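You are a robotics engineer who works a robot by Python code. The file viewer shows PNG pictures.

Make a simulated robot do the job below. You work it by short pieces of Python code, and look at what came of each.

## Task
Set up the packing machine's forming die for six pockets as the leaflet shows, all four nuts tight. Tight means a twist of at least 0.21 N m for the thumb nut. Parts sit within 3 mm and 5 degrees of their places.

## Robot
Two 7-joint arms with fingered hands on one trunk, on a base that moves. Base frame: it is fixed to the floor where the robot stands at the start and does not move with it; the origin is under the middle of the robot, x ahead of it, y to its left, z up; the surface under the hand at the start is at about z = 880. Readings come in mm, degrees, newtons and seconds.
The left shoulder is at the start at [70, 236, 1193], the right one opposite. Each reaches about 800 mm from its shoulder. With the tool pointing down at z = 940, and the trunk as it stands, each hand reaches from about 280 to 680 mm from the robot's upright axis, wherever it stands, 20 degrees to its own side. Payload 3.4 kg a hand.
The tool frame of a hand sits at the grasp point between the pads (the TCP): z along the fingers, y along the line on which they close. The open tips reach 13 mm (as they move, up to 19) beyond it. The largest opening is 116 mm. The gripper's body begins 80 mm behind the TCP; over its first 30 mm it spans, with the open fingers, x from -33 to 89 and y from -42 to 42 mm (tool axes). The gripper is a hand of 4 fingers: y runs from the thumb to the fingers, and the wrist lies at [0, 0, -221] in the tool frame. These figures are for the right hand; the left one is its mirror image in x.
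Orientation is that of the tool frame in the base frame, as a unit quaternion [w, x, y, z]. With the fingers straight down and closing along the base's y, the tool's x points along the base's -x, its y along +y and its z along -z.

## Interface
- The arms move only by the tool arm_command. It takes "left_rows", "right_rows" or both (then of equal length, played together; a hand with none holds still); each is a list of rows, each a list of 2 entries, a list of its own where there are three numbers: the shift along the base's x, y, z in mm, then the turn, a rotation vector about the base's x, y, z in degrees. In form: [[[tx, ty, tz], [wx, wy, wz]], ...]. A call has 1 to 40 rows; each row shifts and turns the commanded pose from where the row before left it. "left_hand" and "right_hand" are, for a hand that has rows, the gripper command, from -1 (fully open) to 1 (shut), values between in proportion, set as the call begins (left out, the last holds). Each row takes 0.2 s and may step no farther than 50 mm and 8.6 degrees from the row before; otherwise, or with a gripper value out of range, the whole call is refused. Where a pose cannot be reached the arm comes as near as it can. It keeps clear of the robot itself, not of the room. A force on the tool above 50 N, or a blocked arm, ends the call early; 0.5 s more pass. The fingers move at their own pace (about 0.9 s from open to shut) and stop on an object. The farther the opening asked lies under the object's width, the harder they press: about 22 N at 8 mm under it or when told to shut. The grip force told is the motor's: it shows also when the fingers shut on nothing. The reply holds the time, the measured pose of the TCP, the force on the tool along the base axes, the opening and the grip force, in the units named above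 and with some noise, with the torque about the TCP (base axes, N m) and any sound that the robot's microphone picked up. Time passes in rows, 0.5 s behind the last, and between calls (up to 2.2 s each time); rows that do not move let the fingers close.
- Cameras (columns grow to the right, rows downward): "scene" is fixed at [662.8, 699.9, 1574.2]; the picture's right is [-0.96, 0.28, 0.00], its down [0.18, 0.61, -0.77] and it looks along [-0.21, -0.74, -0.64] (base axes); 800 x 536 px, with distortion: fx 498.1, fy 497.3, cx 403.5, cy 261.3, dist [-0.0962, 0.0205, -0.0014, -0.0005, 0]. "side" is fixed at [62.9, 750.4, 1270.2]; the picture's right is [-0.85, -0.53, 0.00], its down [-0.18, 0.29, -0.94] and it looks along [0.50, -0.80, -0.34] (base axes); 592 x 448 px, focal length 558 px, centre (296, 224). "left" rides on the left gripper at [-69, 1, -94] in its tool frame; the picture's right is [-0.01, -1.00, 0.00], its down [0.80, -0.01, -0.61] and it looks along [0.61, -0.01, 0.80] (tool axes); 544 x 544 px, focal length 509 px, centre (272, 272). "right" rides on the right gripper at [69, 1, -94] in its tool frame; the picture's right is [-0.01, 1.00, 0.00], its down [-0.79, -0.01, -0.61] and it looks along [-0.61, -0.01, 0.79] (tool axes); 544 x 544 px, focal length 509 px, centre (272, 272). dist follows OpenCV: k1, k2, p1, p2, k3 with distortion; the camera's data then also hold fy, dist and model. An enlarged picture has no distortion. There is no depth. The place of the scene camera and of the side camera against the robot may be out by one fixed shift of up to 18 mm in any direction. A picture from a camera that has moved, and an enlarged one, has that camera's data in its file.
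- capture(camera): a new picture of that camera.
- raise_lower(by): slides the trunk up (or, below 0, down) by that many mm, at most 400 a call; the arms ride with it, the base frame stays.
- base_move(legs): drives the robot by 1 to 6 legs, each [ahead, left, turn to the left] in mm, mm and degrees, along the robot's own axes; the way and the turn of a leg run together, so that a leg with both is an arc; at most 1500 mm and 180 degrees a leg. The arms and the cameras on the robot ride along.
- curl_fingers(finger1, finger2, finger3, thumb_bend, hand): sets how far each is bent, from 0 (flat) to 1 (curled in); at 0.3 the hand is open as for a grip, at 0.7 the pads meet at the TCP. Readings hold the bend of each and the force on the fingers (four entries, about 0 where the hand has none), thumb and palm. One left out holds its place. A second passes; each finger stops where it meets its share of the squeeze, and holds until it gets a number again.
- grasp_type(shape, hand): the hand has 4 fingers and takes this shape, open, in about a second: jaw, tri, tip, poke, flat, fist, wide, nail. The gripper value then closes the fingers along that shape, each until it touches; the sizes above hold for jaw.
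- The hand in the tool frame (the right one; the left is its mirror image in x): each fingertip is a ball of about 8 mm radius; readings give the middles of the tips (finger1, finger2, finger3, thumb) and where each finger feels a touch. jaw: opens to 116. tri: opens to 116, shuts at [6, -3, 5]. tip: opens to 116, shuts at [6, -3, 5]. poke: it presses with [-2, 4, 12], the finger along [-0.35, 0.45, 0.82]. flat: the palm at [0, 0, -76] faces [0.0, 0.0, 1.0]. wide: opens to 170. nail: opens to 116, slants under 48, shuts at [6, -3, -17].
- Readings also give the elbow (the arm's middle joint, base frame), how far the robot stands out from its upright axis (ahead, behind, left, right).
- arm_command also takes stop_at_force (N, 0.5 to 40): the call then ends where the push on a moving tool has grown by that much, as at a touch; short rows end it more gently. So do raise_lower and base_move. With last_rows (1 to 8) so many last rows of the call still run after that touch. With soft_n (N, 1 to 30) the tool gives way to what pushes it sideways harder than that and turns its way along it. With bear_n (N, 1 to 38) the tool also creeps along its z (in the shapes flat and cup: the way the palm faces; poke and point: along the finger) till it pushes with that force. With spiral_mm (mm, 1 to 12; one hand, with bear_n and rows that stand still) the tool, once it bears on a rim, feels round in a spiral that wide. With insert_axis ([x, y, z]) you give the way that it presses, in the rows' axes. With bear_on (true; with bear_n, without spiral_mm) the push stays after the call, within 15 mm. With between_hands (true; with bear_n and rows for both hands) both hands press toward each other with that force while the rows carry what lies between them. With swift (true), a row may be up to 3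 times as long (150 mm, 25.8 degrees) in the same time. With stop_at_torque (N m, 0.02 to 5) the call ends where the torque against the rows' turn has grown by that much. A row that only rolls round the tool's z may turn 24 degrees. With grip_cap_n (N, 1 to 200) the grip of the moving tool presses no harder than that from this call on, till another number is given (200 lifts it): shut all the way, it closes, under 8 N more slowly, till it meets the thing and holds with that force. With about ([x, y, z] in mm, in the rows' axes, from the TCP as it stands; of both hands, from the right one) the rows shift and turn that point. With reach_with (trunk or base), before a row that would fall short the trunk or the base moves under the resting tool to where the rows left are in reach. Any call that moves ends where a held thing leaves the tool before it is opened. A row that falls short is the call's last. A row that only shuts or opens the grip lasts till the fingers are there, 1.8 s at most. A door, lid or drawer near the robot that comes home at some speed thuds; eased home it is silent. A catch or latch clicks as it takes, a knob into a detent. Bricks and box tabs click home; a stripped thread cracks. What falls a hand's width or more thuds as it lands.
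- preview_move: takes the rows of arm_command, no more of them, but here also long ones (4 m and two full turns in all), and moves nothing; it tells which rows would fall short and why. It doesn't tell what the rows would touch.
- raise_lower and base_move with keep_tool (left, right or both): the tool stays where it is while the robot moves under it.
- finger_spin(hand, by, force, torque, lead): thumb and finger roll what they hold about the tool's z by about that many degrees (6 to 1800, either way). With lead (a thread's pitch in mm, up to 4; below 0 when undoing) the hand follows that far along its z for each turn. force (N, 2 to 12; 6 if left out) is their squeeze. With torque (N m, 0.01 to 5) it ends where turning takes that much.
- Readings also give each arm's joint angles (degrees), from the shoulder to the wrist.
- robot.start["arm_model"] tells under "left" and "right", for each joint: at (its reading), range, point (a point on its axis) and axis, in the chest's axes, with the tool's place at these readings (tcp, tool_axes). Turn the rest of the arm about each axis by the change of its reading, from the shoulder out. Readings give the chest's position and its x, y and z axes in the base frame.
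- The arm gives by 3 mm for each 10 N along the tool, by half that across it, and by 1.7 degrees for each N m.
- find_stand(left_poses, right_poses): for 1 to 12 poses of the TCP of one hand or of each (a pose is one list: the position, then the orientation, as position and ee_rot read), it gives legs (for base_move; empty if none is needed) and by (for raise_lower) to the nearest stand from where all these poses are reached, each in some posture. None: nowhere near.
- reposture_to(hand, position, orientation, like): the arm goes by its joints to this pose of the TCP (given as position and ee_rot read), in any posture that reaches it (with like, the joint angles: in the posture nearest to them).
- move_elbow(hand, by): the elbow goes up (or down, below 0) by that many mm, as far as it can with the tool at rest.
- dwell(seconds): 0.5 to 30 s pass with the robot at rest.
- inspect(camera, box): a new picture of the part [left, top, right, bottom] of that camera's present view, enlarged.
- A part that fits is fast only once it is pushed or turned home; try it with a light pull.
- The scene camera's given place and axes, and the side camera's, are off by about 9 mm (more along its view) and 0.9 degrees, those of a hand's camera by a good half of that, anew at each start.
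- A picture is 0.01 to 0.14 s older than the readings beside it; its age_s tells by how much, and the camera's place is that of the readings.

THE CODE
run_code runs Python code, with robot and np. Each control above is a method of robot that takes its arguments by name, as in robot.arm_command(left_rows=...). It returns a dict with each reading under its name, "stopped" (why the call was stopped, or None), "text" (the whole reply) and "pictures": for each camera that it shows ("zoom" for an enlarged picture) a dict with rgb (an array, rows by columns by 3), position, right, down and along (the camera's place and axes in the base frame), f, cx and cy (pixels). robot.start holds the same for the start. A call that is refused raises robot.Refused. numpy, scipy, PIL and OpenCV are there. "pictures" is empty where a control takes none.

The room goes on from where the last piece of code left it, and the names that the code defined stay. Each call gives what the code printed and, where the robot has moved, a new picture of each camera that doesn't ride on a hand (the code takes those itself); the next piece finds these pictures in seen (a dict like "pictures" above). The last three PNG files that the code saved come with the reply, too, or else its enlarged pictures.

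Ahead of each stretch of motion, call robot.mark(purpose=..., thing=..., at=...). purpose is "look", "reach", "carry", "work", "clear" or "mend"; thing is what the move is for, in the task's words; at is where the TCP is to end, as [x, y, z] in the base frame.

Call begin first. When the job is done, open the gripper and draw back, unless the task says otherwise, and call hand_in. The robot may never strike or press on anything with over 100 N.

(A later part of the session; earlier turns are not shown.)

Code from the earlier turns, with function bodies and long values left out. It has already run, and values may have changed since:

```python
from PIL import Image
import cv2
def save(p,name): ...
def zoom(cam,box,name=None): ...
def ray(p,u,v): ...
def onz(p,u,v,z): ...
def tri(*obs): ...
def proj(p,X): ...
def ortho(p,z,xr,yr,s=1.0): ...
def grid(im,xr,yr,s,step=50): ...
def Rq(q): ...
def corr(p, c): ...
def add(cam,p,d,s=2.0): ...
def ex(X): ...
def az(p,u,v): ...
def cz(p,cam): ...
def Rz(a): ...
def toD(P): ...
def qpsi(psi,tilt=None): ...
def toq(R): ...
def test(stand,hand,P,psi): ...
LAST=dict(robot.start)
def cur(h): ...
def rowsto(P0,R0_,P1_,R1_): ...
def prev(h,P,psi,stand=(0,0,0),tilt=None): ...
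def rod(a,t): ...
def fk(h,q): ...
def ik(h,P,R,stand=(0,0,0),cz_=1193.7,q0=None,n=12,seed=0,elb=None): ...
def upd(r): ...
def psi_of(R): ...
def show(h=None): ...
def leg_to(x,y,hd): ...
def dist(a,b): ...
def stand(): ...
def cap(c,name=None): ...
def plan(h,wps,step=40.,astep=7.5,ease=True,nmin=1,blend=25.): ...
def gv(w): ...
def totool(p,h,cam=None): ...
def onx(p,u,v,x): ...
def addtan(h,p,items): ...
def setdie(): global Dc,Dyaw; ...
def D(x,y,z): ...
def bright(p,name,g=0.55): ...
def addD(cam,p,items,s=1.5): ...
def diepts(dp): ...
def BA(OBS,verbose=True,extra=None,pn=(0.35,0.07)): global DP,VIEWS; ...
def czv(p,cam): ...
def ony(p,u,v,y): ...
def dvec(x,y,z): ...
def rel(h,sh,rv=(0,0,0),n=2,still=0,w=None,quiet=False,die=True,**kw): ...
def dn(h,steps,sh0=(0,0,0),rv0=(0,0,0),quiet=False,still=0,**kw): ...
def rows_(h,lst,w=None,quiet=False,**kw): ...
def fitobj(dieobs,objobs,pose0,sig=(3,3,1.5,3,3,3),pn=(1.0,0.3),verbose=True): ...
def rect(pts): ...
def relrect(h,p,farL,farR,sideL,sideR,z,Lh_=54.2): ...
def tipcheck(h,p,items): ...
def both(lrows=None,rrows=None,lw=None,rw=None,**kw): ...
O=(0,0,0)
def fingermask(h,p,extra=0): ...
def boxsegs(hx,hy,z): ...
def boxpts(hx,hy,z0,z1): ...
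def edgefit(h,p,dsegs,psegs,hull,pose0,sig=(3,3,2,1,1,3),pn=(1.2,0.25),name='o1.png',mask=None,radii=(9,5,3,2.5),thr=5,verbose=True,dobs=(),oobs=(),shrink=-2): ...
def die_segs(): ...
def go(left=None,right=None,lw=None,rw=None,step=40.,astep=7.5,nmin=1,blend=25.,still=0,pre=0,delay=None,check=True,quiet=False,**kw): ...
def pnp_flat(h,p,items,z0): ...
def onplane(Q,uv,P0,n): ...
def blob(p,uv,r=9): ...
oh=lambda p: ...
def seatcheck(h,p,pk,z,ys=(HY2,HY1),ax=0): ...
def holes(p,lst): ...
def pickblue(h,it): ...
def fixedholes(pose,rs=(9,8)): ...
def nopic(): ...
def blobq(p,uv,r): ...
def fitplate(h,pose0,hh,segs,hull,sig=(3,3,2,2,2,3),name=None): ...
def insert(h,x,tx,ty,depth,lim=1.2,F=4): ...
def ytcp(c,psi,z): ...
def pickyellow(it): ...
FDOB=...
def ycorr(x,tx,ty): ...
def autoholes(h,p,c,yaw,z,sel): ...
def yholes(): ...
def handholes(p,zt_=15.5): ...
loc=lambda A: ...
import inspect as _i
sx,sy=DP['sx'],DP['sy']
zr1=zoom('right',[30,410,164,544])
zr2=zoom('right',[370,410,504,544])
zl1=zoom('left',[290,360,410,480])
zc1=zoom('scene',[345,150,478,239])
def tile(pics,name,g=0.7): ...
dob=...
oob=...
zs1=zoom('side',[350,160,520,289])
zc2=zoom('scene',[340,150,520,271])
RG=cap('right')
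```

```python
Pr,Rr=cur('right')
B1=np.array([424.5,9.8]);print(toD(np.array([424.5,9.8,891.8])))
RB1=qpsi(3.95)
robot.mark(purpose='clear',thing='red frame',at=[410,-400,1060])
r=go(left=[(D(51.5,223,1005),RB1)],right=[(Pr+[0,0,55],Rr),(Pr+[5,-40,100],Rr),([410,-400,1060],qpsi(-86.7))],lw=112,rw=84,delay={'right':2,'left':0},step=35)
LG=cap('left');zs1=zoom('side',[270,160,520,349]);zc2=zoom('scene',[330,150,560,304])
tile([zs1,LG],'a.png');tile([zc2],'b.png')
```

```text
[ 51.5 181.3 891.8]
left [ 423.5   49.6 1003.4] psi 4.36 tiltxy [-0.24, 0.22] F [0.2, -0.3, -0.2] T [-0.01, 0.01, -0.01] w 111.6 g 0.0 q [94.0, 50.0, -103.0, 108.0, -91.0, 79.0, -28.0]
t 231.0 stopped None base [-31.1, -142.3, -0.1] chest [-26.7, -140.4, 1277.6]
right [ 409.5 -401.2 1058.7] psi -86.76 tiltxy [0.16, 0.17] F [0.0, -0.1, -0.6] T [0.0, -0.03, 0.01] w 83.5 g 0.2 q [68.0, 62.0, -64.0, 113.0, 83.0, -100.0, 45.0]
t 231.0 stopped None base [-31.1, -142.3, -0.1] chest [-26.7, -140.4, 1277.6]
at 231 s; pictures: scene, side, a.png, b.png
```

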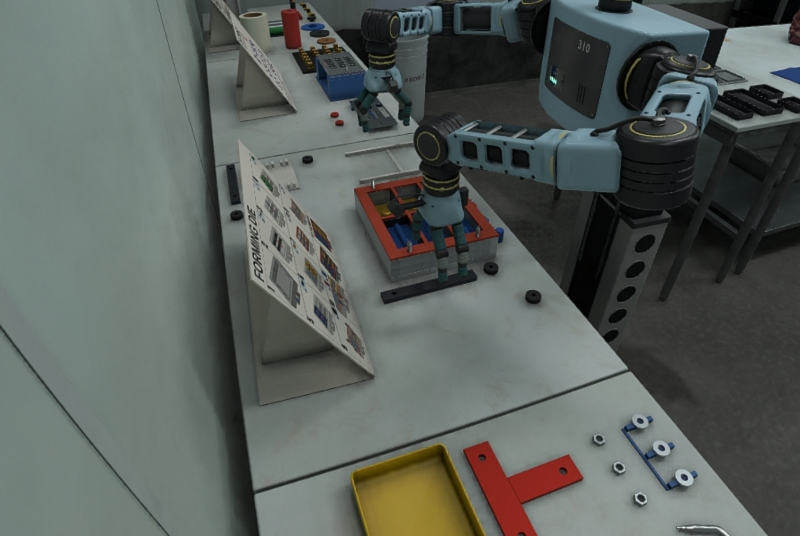

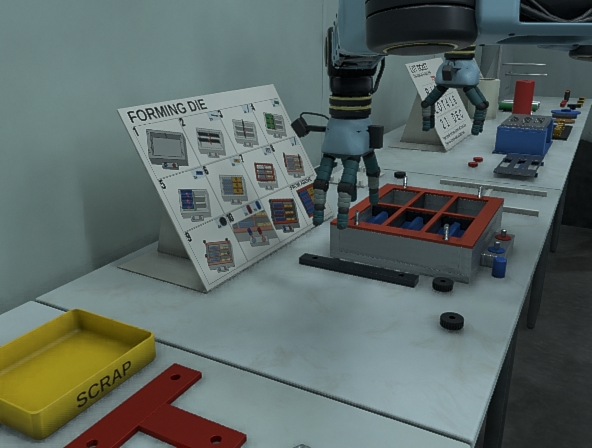

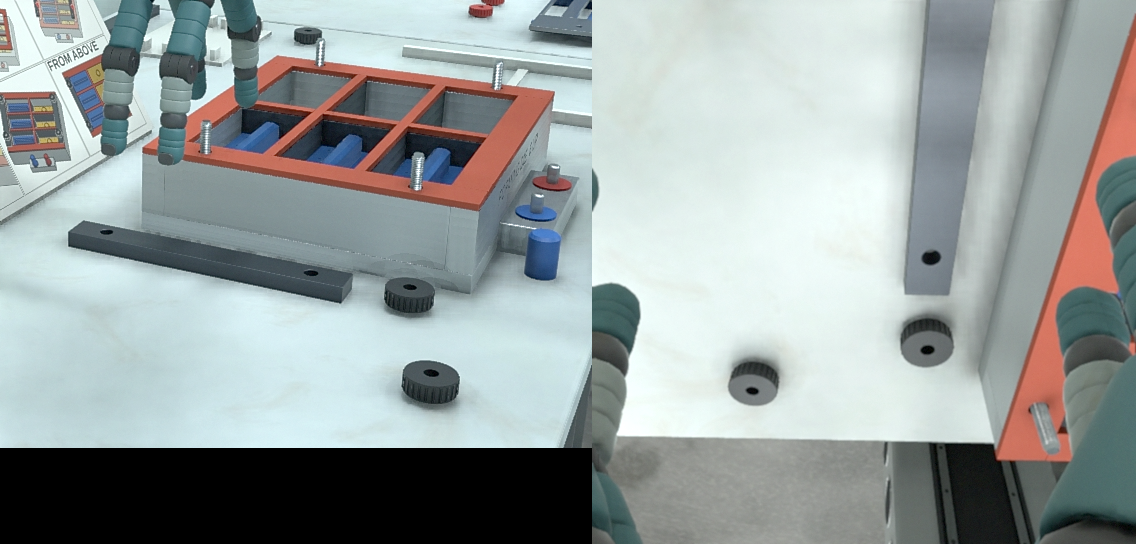

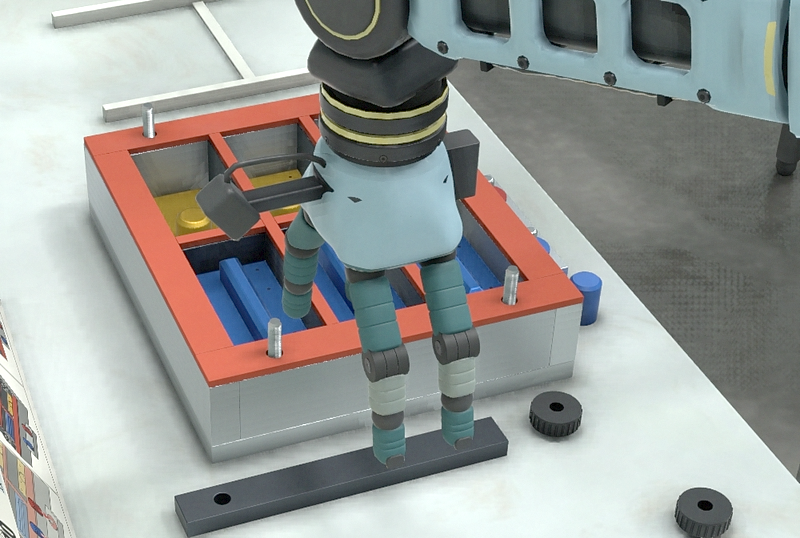

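```python
Q=cz(LG,'left')
def dd(Q,uv,z): return np.round(toD(onz(Q,uv,z)),1).tolist()
for nm,uv,z in [('hole',(931.5-592,257.5),891.8),('endL',(905-592,294),891.8),('endR',(948-592,294.5),891.8),('topL',(930-592,0),891.8),('topR',(994-592,0),891.8),
  ('nutA',(927.5-592,349.5),893.9),('nutB',(752.5-592,390.5),893.9),('frameC',(996-592,460),943.9),('frameE',(1136-592,6),943.9),('wallbot',(981-592,370),880.5),('wallbot2',(1066-592,0),880.5),('stud',(1052-592,449),966.3)]:
    print(nm,dd(Q,uv,z))
print('TCP',toD(cur('left')[0]),LAST['left_fingertips'])
RG=cap('right');bright(RG,'a.png',0.8)
```

```text
Traceback (most recent call last):
  File "code133", line 5, in <module>
    print(nm,dd(Q,uv,z))
             ~~^^^^^^^^
  File "code133", line 2, in dd
    def dd(Q,uv,z): return np.round(toD(onz(Q,uv,z)),1).tolist()
                                        ~~~^^^^^^^^
TypeError: onz() missing 1 required positional argument: 'z'
at 231 s; pictures: none, as the robot has not moved
```

```python
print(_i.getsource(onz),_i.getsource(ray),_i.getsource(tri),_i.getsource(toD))
def dd(Q,uv,z): return np.round(toD(onz(Q,uv[0],uv[1],z)),1).tolist()
for nm,uv,z in [('hole',(931.5-592,257.5),891.8),('endL',(905-592,294),891.8),('endR',(948-592,294.5),891.8),('topL',(930-592,0),891.8),('topR',(994-592,0),891.8),
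  ('nutA',(927.5-592,349.5),893.9),('nutB',(752.5-592,390.5),893.9),('frameC',(996-592,460),943.9),('frameE',(1136-592,6),943.9),('wallbot',(981-592,370),880.5),('wallbot2',(1066-592,0),880.5),('stud',(1052-592,449),966.3)]:
    print(nm,dd(Q,uv,z))
print('TCP',toD(cur('left')[0]),LAST['left_fingertips'])
RG=cap('right');bright(RG,'a.png',0.8)
```

```text
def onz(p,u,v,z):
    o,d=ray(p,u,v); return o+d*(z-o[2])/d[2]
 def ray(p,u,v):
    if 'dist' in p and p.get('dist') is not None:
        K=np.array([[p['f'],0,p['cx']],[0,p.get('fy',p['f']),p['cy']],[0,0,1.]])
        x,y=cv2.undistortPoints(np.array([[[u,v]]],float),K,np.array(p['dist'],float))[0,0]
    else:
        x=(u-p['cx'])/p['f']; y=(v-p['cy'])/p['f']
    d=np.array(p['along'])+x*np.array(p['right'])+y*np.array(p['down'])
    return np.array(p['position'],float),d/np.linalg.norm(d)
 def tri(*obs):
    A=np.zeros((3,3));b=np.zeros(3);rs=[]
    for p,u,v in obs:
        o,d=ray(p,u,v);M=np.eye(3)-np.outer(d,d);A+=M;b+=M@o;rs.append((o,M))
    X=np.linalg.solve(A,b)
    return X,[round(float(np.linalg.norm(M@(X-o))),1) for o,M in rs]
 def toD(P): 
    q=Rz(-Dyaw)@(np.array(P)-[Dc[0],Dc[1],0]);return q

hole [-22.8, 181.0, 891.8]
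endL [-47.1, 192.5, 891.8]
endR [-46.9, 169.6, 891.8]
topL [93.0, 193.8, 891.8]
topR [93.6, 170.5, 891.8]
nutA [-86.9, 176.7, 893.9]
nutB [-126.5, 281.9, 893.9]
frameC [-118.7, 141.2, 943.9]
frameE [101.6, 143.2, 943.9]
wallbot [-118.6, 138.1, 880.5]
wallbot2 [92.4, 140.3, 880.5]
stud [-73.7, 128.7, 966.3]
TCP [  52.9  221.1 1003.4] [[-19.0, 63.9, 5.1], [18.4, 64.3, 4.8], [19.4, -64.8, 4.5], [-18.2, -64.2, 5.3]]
at 231 s; pictures: a.png
```

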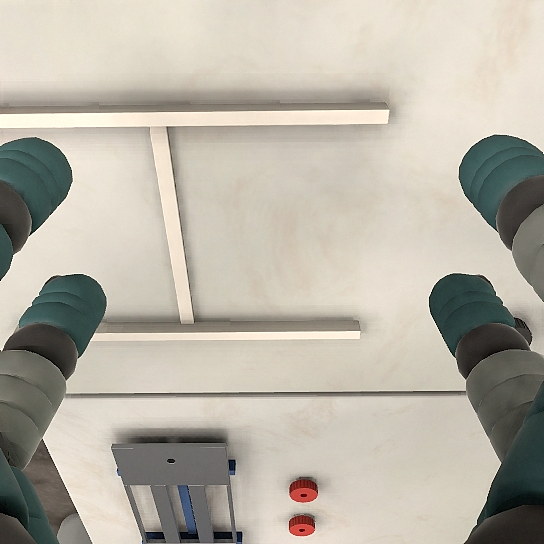

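```python
robot.mark(purpose='reach',thing='clamp bar',at=D(52,222.8,896).tolist())
r=go(left=[(D(52,222.8,965),RB1)],step=25)
print(toD(cur('left')[0]))
zs1=zoom('side',[290,150,440,263]);LG=cap('left');tile([zs1,LG],'a.png')
```

```text
left [421.7  51.  964.7] psi 3.78 tiltxy [0.11, 0.12] F [-0.3, -0.6, -0.4] T [0.02, -0.01, -0.01] w 111.6 g 0.0 q [90.0, 49.0, -105.0, 107.0, -95.0, 75.0, -28.0]
t 232.1 stopped None base [-31.1, -142.3, -0.1] chest [-26.6, -140.4, 1277.6]
[ 51.2 222.6 964.7]
at 232 s; pictures: scene, side, a.png
```

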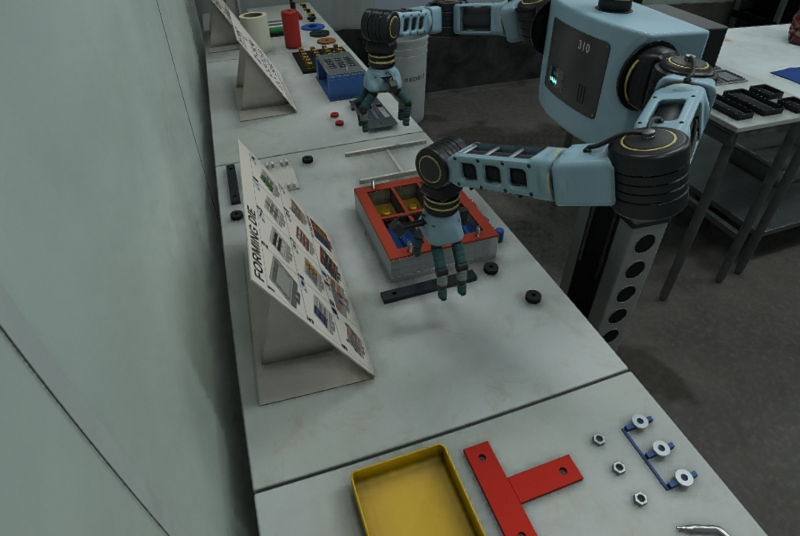

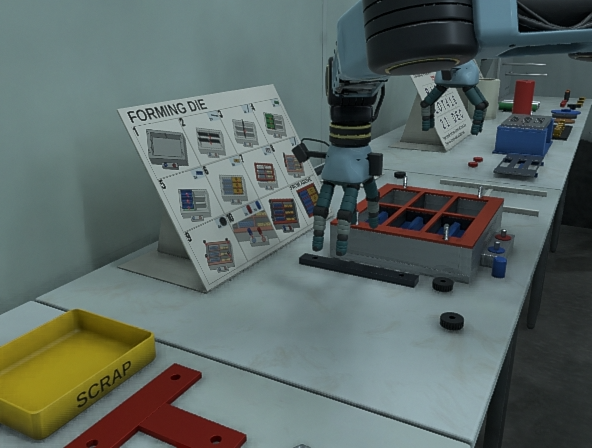

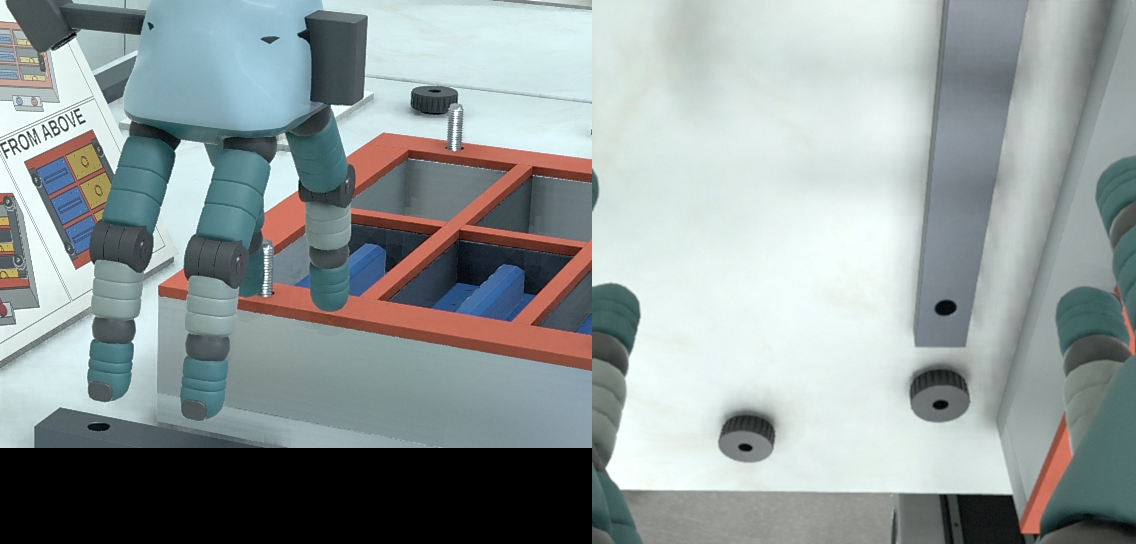

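```python
r=rows_('left',[(0.1,0,-5)]*12+[(0,0,-3),(0,0,-2.5),(0,0,-2),(0,0,-1.5),(0,0,-1),(0,0,-1),(0,0,-1)],stop_at_force=3)
zs1=zoom('side',[280,190,430,303]);LG=cap('left');tile([zs1,LG],'a.png')
```

```text
moved(die) [1.03, 0.54, -71.2] rot [-0.0, -0.11, -0.0] TCP(die) [ 52.3 223.2 893.5]
left [422.7  51.6 893.5] psi 3.78 tiltxy [0.23, 0.12] F [-0.1, -0.2, -0.5] T [0.01, -0.01, 0.04] w 111.6 g 0.0 q [82.0, 46.0, -108.0, 100.0, -101.0, 67.0, -28.0]
t 236.4 stopped None base [-31.1, -142.3, -0.1] chest [-26.7, -140.4, 1277.6]
tips [[-19.0, 63.9, 5.1], [18.4, 64.3, 4.8], [19.4, -64.8, 4.5], [-18.2, -64.2, 5.3]] ff [0.0, 0.0, 0.0, 0.0, 0.0, 0.0]
at 236 s; pictures: scene, side, a.png
```

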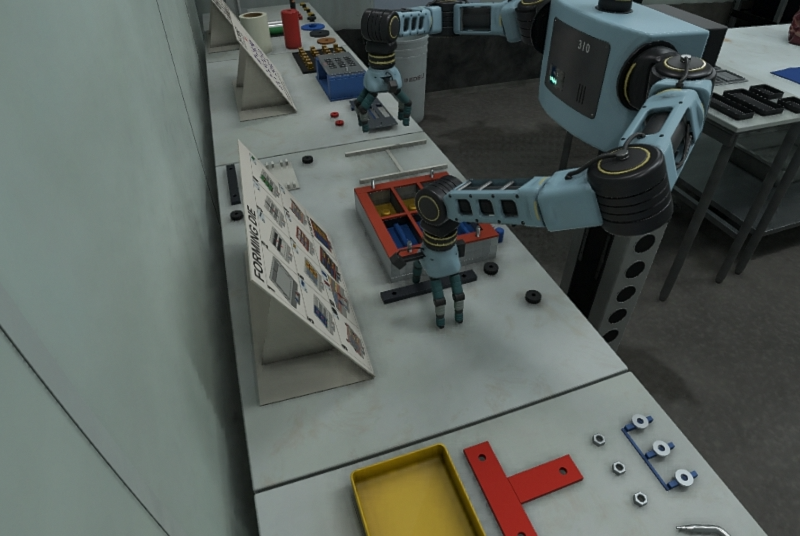

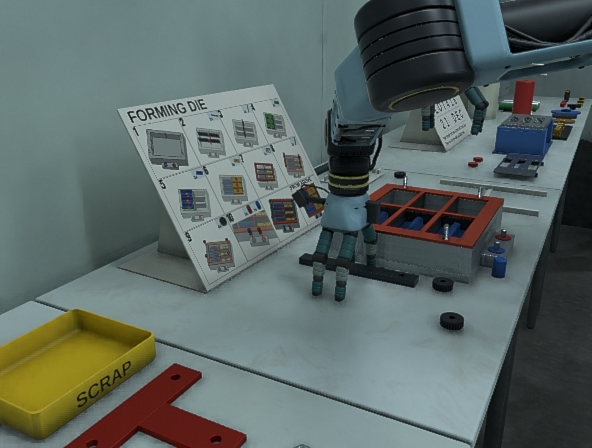

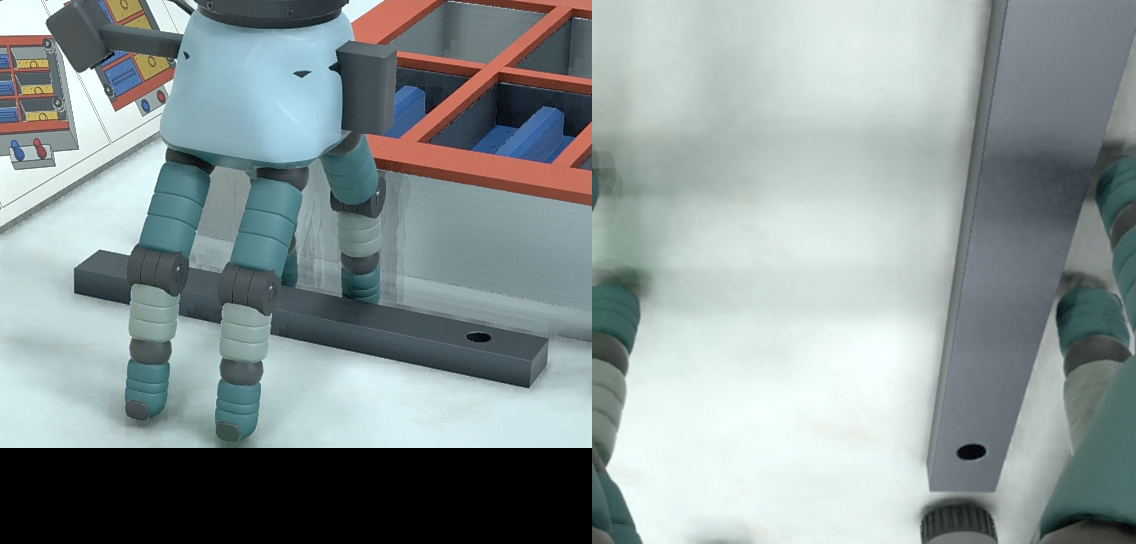

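```python
r=rows_('left',[(0,0,0.4),(0,0,0.3),O,O,O,O],w=0,grip_cap_n=20)
zs1=zoom('side',[280,190,430,303]);LG=cap('left');tile([zs1,LG],'a.png')
```

```text
moved(die) [0.18, -0.31, 0.1] rot [0.0, 0.0, 0.0] TCP(die) [ 52.4 222.8 893.6]
left [422.9  51.3 893.6] psi 3.78 tiltxy [0.23, 0.12] F [-0.1, 1.1, -0.7] T [0.03, 0.0, -0.03] w 64.9 g 0.1 q [82.0, 46.0, -108.0, 100.0, -101.0, 67.0, -28.0]
t 238.4 stopped None base [-31.1, -142.3, -0.1] chest [-26.6, -140.5, 1277.6]
tips [[-19.9, 40.9, 4.8], [18.0, 38.3, 5.0], [18.6, -42.3, 5.0], [-18.0, -40.1, 5.6]] ff [0.0, 0.0, 0.2, 0.0, 0.4, 0.0]
at 238 s; pictures: scene, side, a.png
```

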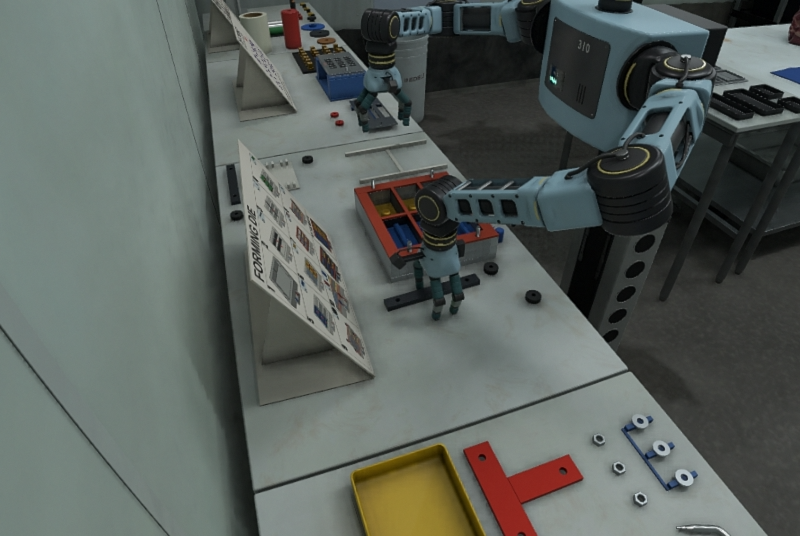

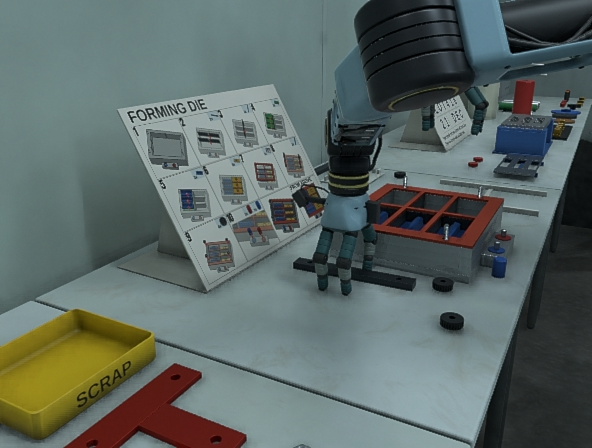

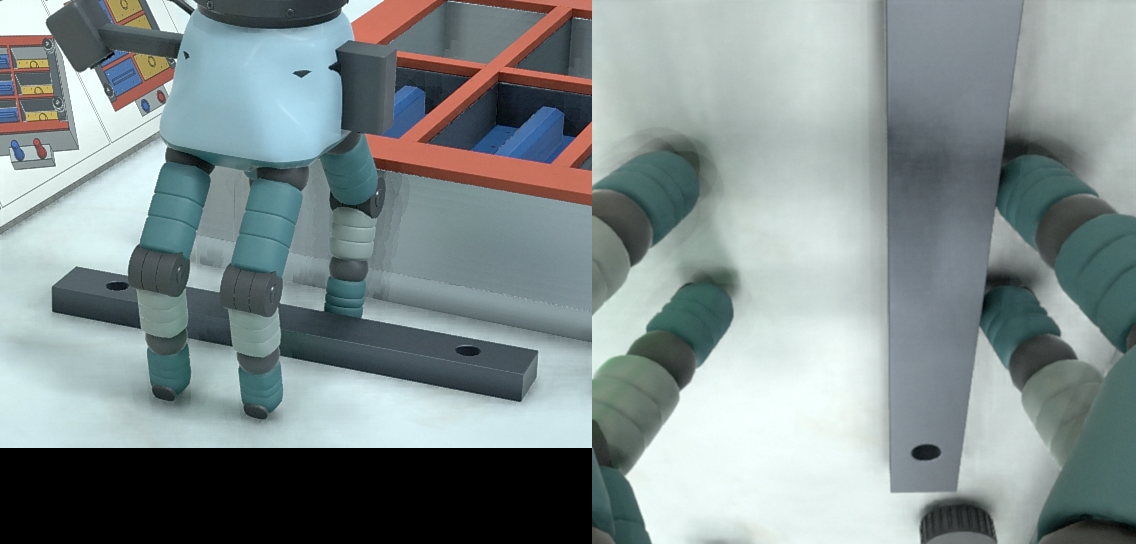

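```python
r=rows_('left',[O]*5,w=0,grip_cap_n=20)
zs1=zoom('side',[280,190,430,303]);LG=cap('left');tile([zs1,LG],'a.png')
```

```text
moved(die) [0.84, -0.95, 1.4] rot [-0.12, -0.11, -0.0] TCP(die) [ 53.3 221.9 895. ]
left [423.8  50.4 895. ] psi 3.78 tiltxy [0.34, 0.01] F [-0.3, 0.5, 2.1] T [-0.04, 0.01, 0.02] w 23.7 g 6.4 q [82.0, 46.0, -108.0, 100.0, -101.0, 67.0, -28.0]
t 240.0 stopped None base [-31.1, -142.3, -0.1] chest [-26.9, -140.6, 1277.7]
tips [[-18.7, 19.4, 5.0], [18.6, 15.1, 4.9], [18.9, -23.1, 4.9], [-18.2, -21.9, 3.2]] ff [0.9, 1.7, 3.1, 0.1, 0.0, 0.1]
at 240 s; pictures: scene, side, a.png
```

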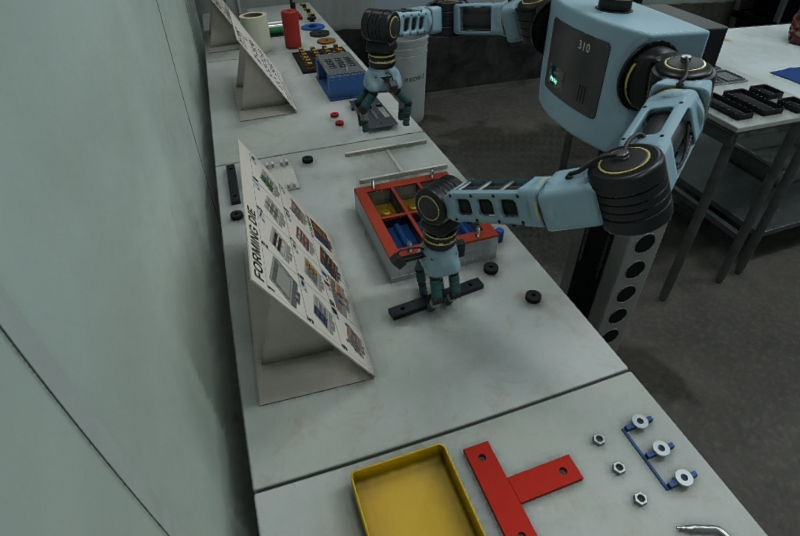

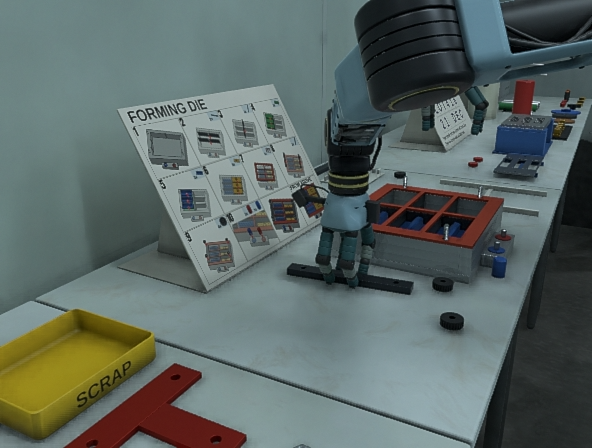

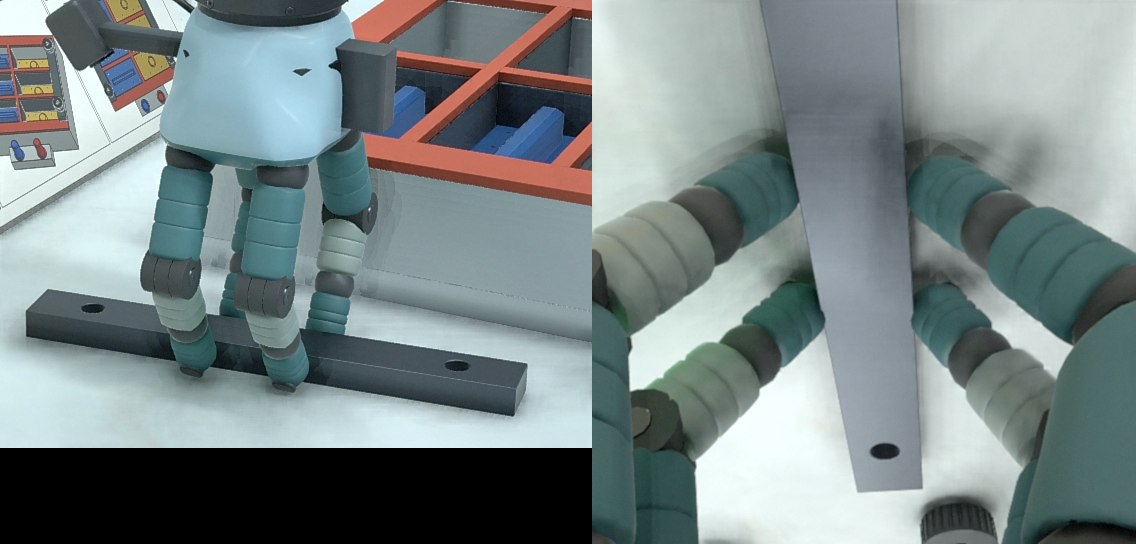

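```python
robot.mark(purpose='carry',thing='clamp bar',at=D(0,128,984).tolist())
r=rows_('left',[O,O,O,(0,0,4),(0,0,8),(0,0,12)],w=0,grip_cap_n=20)
zs1=zoom('side',[270,180,440,309]);LG=cap('left');tile([zs1,LG],'a.png')
```

```text
moved(die) [-1.12, 1.37, 22.5] rot [0.11, -0.0, 0.0] TCP(die) [ 52.2 223.3 917.5]
left [422.6  51.7 917.5] psi 3.78 tiltxy [0.34, 0.13] F [0.4, -0.3, -0.6] T [-0.02, -0.02, 0.01] w 23.3 g 19.8 q [84.0, 47.0, -107.0, 103.0, -100.0, 70.0, -28.0]
t 242.0 stopped None base [-31.1, -142.3, -0.1] chest [-26.5, -140.4, 1277.6]
tips [[-18.5, 15.0, 3.7], [18.8, 12.4, 3.6], [18.9, -20.1, 5.2], [-17.9, -18.2, 3.2]] ff [17.3, 17.9, 18.2, 0.1, 16.9, 0.0]
at 242 s; pictures: scene, side, a.png
```

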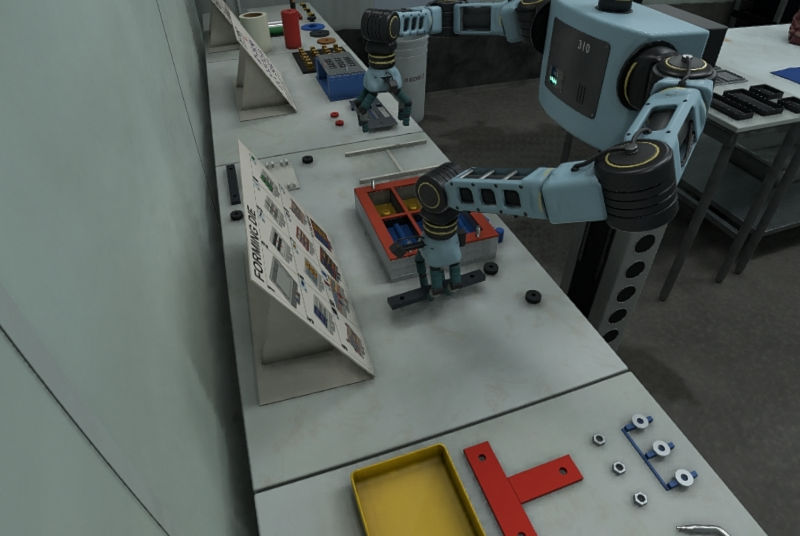

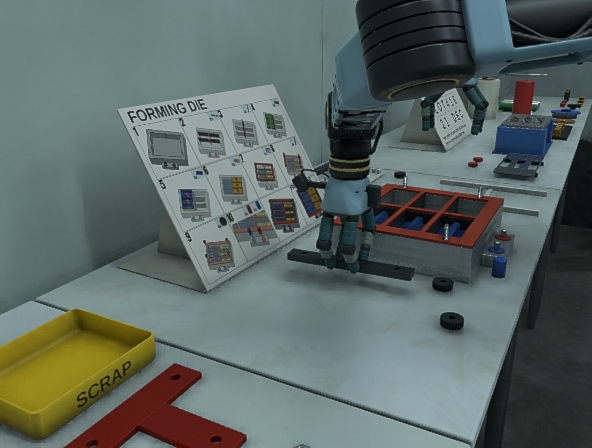

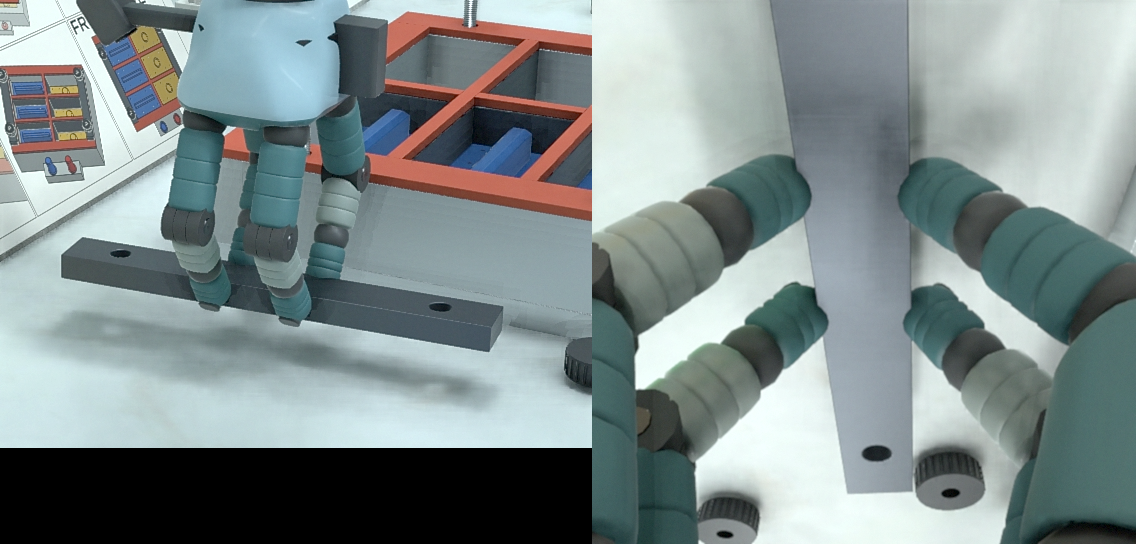

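```python
Q=cz(LG,'left');P,R=cur('left')
for zt_ in (P[2]-1.5,P[2]-2.5,P[2]-3.5):
    pts={k:np.array(dd(Q,uv,zt_)) for k,uv in dict(h=(876.5-592,453.5),eL=(847-592,492),eR=(912.5-592,491),tL=(771-592,0),tR=(908-592,0)).items()}
    e=(pts['eL']+pts['eR'])/2;t=(pts['tL']+pts['tR'])/2
    print(zt_,pts['h'],e,t,'w',np.linalg.norm(pts['eL']-pts['eR']),np.linalg.norm(pts['tL']-pts['tR']),'yaw',np.degrees(np.arctan2(t[1]-e[1],t[0]-e[0])))
Qs=cz(zs1,'side')
print(tri((Qs,440,307.5),(Q,876.5-592,453.5)),toD(tri((Qs,440,307.5),(Q,876.5-592,453.5))[0]))
print(dd(Qs,(120.5,254),P[2]-2.5),dd(Qs,(440,307.5),P[2]-2.5),toD(P))
```

```text
916.0 [-24.8 212.1 916. ] [-48.5 210.2 916. ] [110.3 222.8 916. ] w 23.730360300678104 23.70337528707672 yaw 4.572487216263146
915.0 [-26.3 212.  915. ] [-50.3 210.1 915. ] [110.2 222.9 915. ] w 23.930106560565086 23.905229553384345 yaw 4.561147389009599
914.0 [-27.8 212.  914. ] [-52.1 210.  914. ] [110.  222.9 914. ] w 24.22973379961075 24.103319273494257 yaw 4.567599393316841
(array([346.3,  35.7, 916.1]), [0.2, 0.2]) [-25.  212.  916.1]
[126.7, 219.9, 915.0] [-24.2, 209.3, 915.0] [ 52.2 223.3 917.5]
at 242 s; pictures: none, as the robot has not moved
```

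```python
Rb=qpsi(-0.79)
r=go(left=[(D(48,218,985),qpsi(2)),(D(8,143,994),Rb),(D(3.0,133.1,984),Rb)],step=30,blend=25)
print(toD(cur('left')[0]))
zs1=zoom('side',[335,175,475,281]);LG=cap('left');zl1=zoom('left',[190,400,334,544]);zc2=zoom('scene',[375,185,508,274])
tile([zs1,zl1],'a.png');tile([zc2],'b.png');tile([LG],'c.png')
```

```text
left [381.3 -42.1 984.5] psi -0.80 tiltxy [-0.35, -0.23] F [-0.4, -0.7, -1.5] T [0.02, -0.02, 0.0] w 23.3 g 19.5 q [90.0, 37.0, -103.0, 112.0, -95.0, 78.0, -16.0]
t 244.0 stopped None base [-31.1, -142.3, -0.1] chest [-26.2, -139.6, 1280.2]
[  5.2 132.2 984.5]
at 244 s; pictures: scene, side, a.png, b.png, c.png
```

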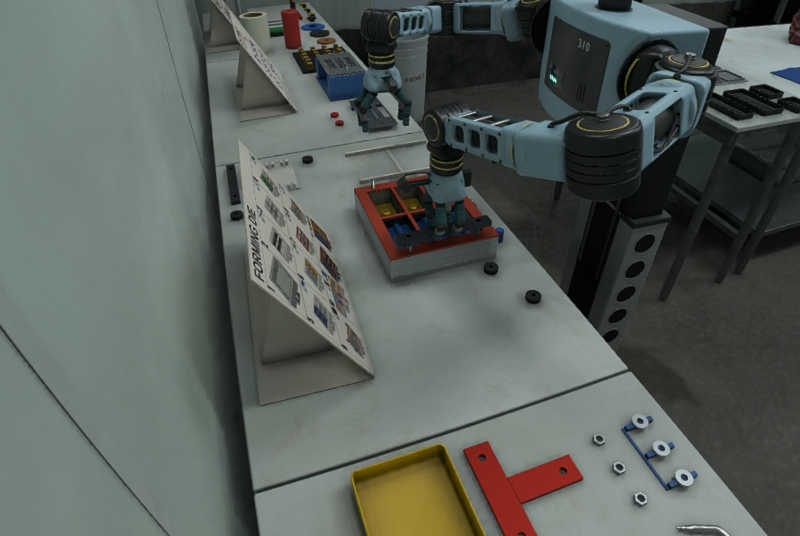

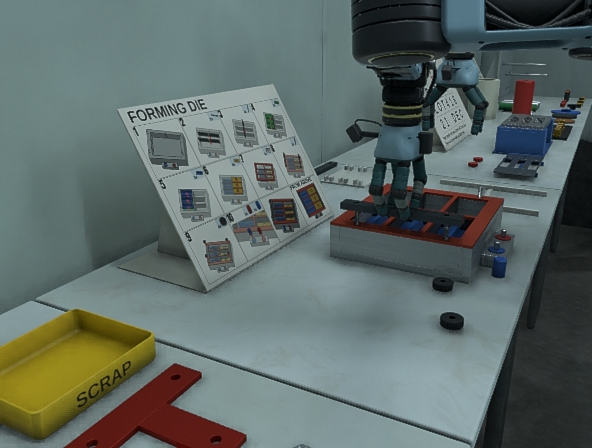

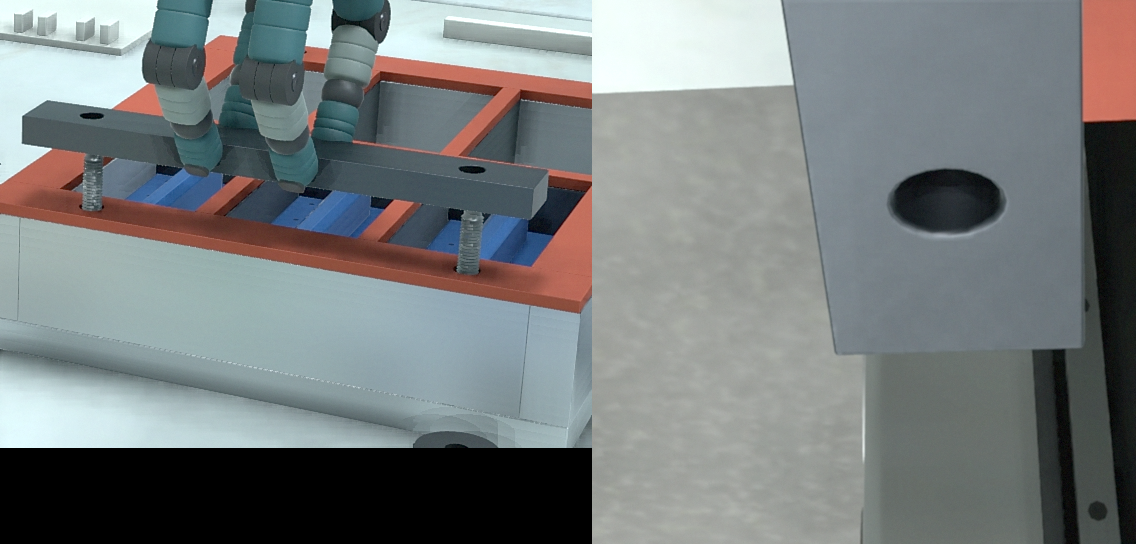

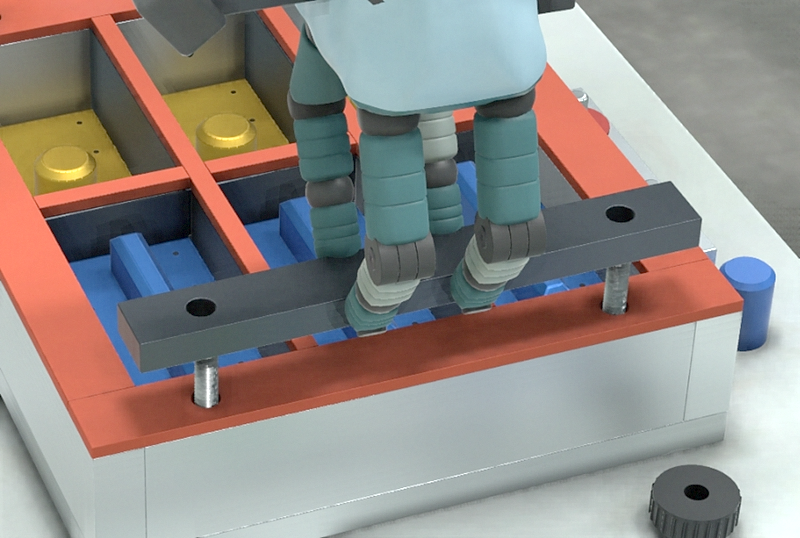

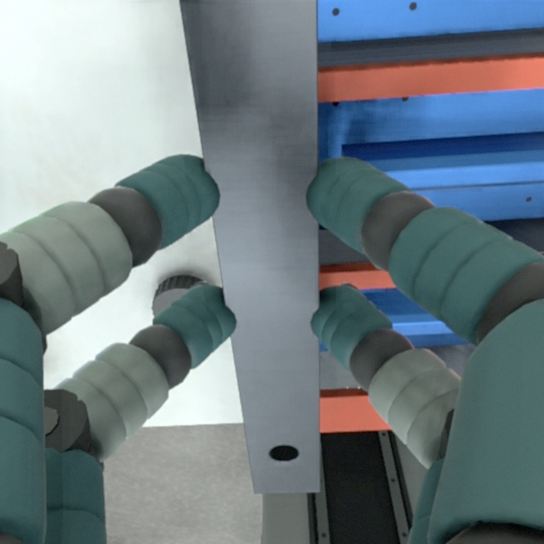

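```python
za=zoom('side',[335,185,434,260]);zb=zoom('side',[395,190,494,265])
def crop(p,c,hw=45,hh=75,k=3,g=0.6):
    a=np.asarray(p['rgb']).astype(float)/255;a=(np.clip(a/np.percentile(a,99.5),0,1)**g*255).astype(np.uint8)
    x0,y0=int(c[0]-hw),int(c[1]-hh);a=np.pad(a,((200,200),(200,200),(0,0)))[y0+200:y0+200+2*hh,x0+200:x0+200+2*hw]
    a=cv2.resize(a,None,fx=k,fy=k,interpolation=cv2.INTER_CUBIC).copy()
    for u in range((x0//10+1)*10,x0+2*hw,10):
        cv2.line(a,((u-x0)*k,0),((u-x0)*k,8 if u%20 else 14),(255,255,0),1)
        if u%20==0: cv2.putText(a,str(u),((u-x0)*k-12,26),0,0.4,(255,255,0),1)
    for v in range((y0//10+1)*10,y0+2*hh,10):
        cv2.line(a,(0,(v-y0)*k),(8 if v%20 else 14,(v-y0)*k),(255,255,0),1)
        if v%20==0: cv2.putText(a,str(v),(16,(v-y0)*k+4),0,0.4,(255,255,0),1)
    return a,(x0,y0)
def crops(lst,name,**kw):
    out=[crop(p,c,**kw) for p,c in lst];Image.fromarray(np.concatenate([o[0] for o in out],1)).save(name);print([o[1] for o in out])
def pj(p,cam,P): return proj(cz(p,cam),np.array([P]))[0]
crops([(za,pj(za,'side',D(sx,sy,964))),(zb,pj(zb,'side',D(-sx,sy,964))),(zc2,pj(zc2,'scene',D(sx,sy,964))),(zc2,pj(zc2,'scene',D(-sx,sy,964)))],'a.png',hw=45,hh=95)
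```

```text
[(87, 71), (263, 125), (162, 255), (573, 163)]
at 244 s; pictures: a.png
```

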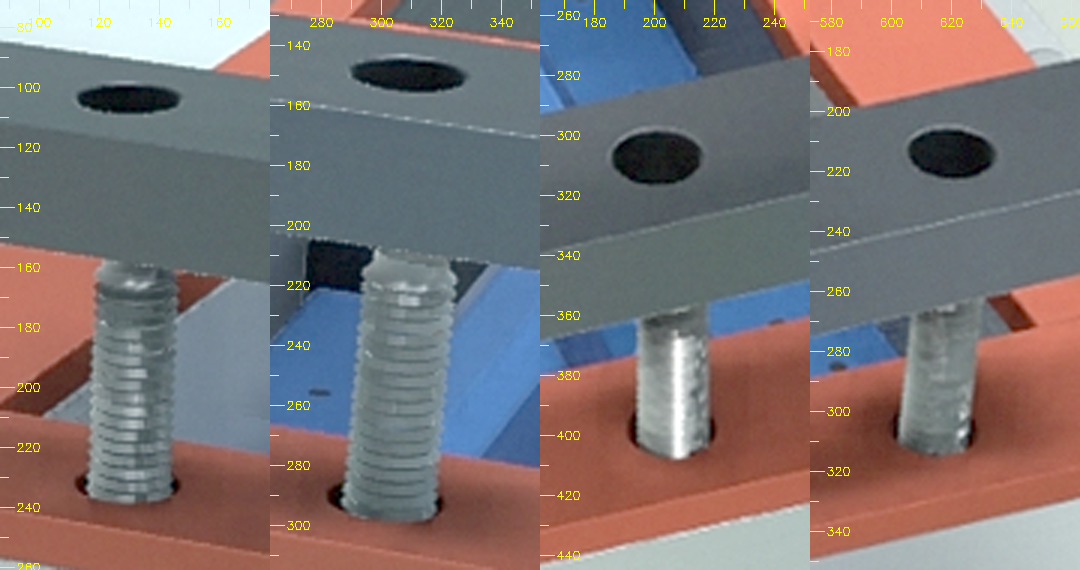

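```python
dob=[('side',za,(132.7,171),'sx,sy,zt','sx,sy,zs'),('side',za,(130.7,232.7),'sx,sy,zt+5'),
('side',zb,(309.2,225),'-sx,sy,zt','-sx,sy,zs'),('side',zb,(303,291.7),'-sx,sy,zt+5'),
('scene',zc2,(206.3,368.3),'sx,sy,zt','sx,sy,zs'),('scene',zc2,(206.3,399),'sx,sy,zt+5'),
('scene',zc2,(617.3,273),'-sx,sy,zt','-sx,sy,zs'),('scene',zc2,(614.8,307),'-sx,sy,zt+5')]
oob=[('side',za,(129.8,104),(sx,0,0)),('side',zb,(309.3,150),(-sx,0,0)),('scene',zc2,(201,307.3),(sx,0,0)),('scene',zc2,(620.2,213.8),(-sx,0,0))]
x=fitobj(dob*3+FDOB,oob*3,np.array([0,128,983,0,0,0.]),sig=(3,3,2,1,2,3),verbose=False);print(np.round(x,2).tolist())
Q=cz(LG,'left');print(dd(Q,(284.5,453.5),983))
```

```text
[1.66, 127.69, 982.41, 0.0, 0.46, -0.2]
[-73.7, 126.8, 983.0]
at 244 s; pictures: none, as the robot has not moved
```

```python
r=rows_('left',[(-1.0,0.3,-1.5,0,-0.2,0.1),(-0.4,0.1,-1.5,0,-0.1,0.05),(0,0,-1.5),(0,0,-2),(0,0,-2.5),(0,0,-3.5),(0,0,-4),(0,0,-4),(0,0,-3),(0,0,-2),(0,0,-1.3),(0,0,-1)],stop_at_force=4)
zs1=zoom('side',[335,175,475,281]);zc2=zoom('scene',[375,185,508,274])
tile([zs1],'a.png');tile([zc2],'b.png')
```

```text
moved(die) [-3.34, -0.5, -27.3] rot [-0.14, -0.33, 0.12] TCP(die) [  1.9 131.7 957.2]
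left [378.  -42.8 957.2] psi -0.69 tiltxy [-0.0, -0.34] F [-0.5, 0.2, -1.1] T [-0.03, -0.01, -0.01] w 23.3 g 20.3 q [87.0, 37.0, -105.0, 111.0, -99.0, 75.0, -15.0]
t 246.6 stopped None base [-31.1, -142.3, -0.1] chest [-26.4, -139.4, 1280.2]
tips [[-18.5, 15.0, 3.7], [18.8, 12.4, 3.6], [18.9, -20.1, 5.2], [-17.9, -18.2, 3.2]] ff [17.4, 18.4, 18.3, 0.0, 17.5, 0.1]
at 247 s; pictures: scene, side, a.png, b.png
```

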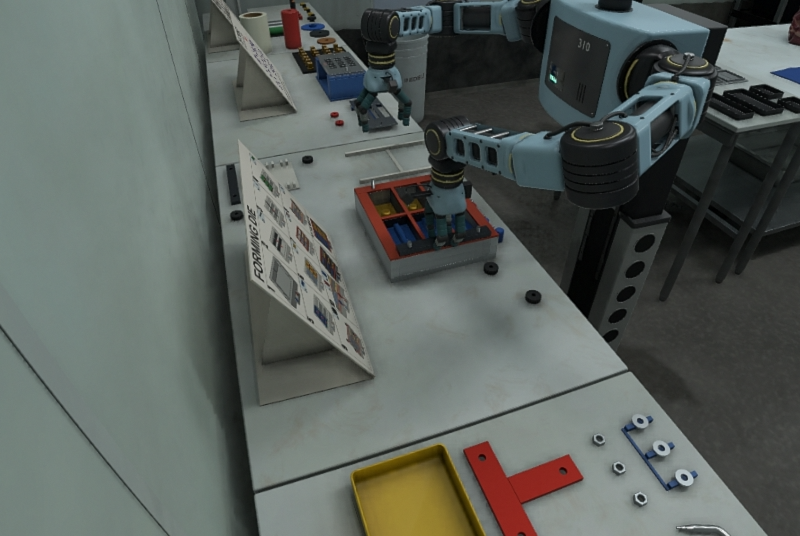

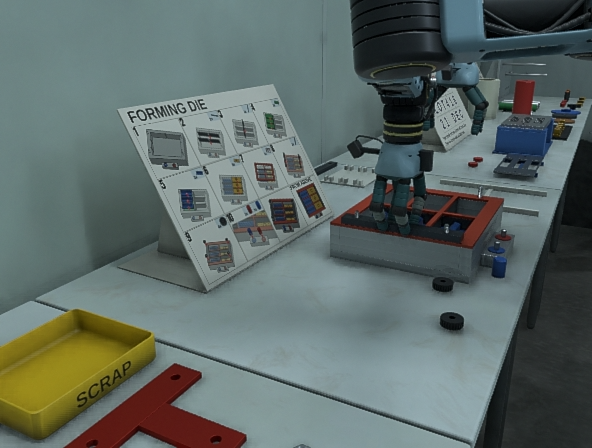

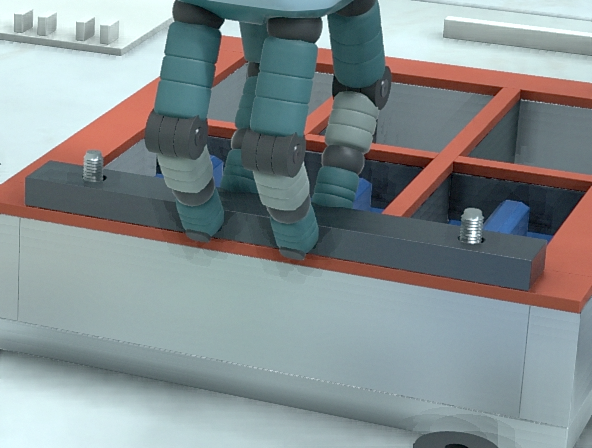

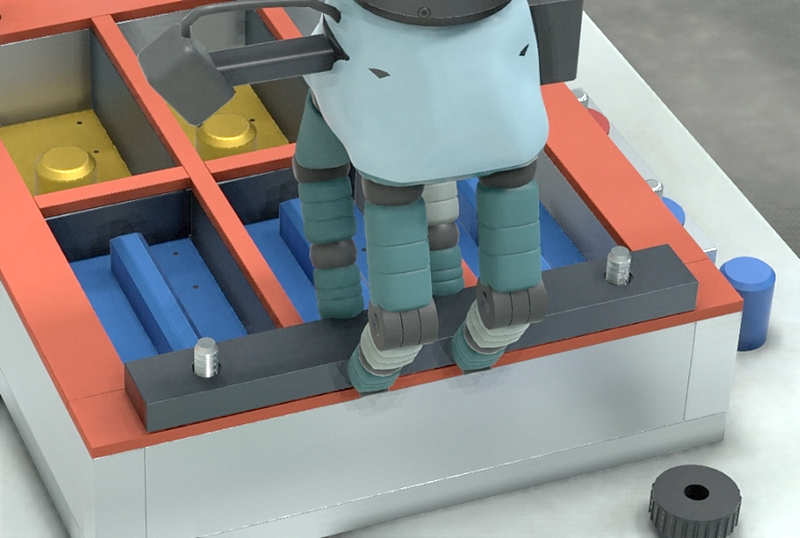

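```python
zw1=zoom('scene',[130,0,400,260]);zw2=zoom('side',[240,0,440,220])
tile([zw1],'a.png',0.6);tile([zw2],'b.png',0.6)
zw3=zoom('scene',[205,140,338,229]);tile([zw3],'c.png',0.7)
print(LAST['stands out'],LAST['trunk travel left (down, up)'])
```

```text
[512.0, 263.0, 442.0, 538.0] [-787.0, 153.0]
at 247 s; pictures: a.png, b.png, c.png
```

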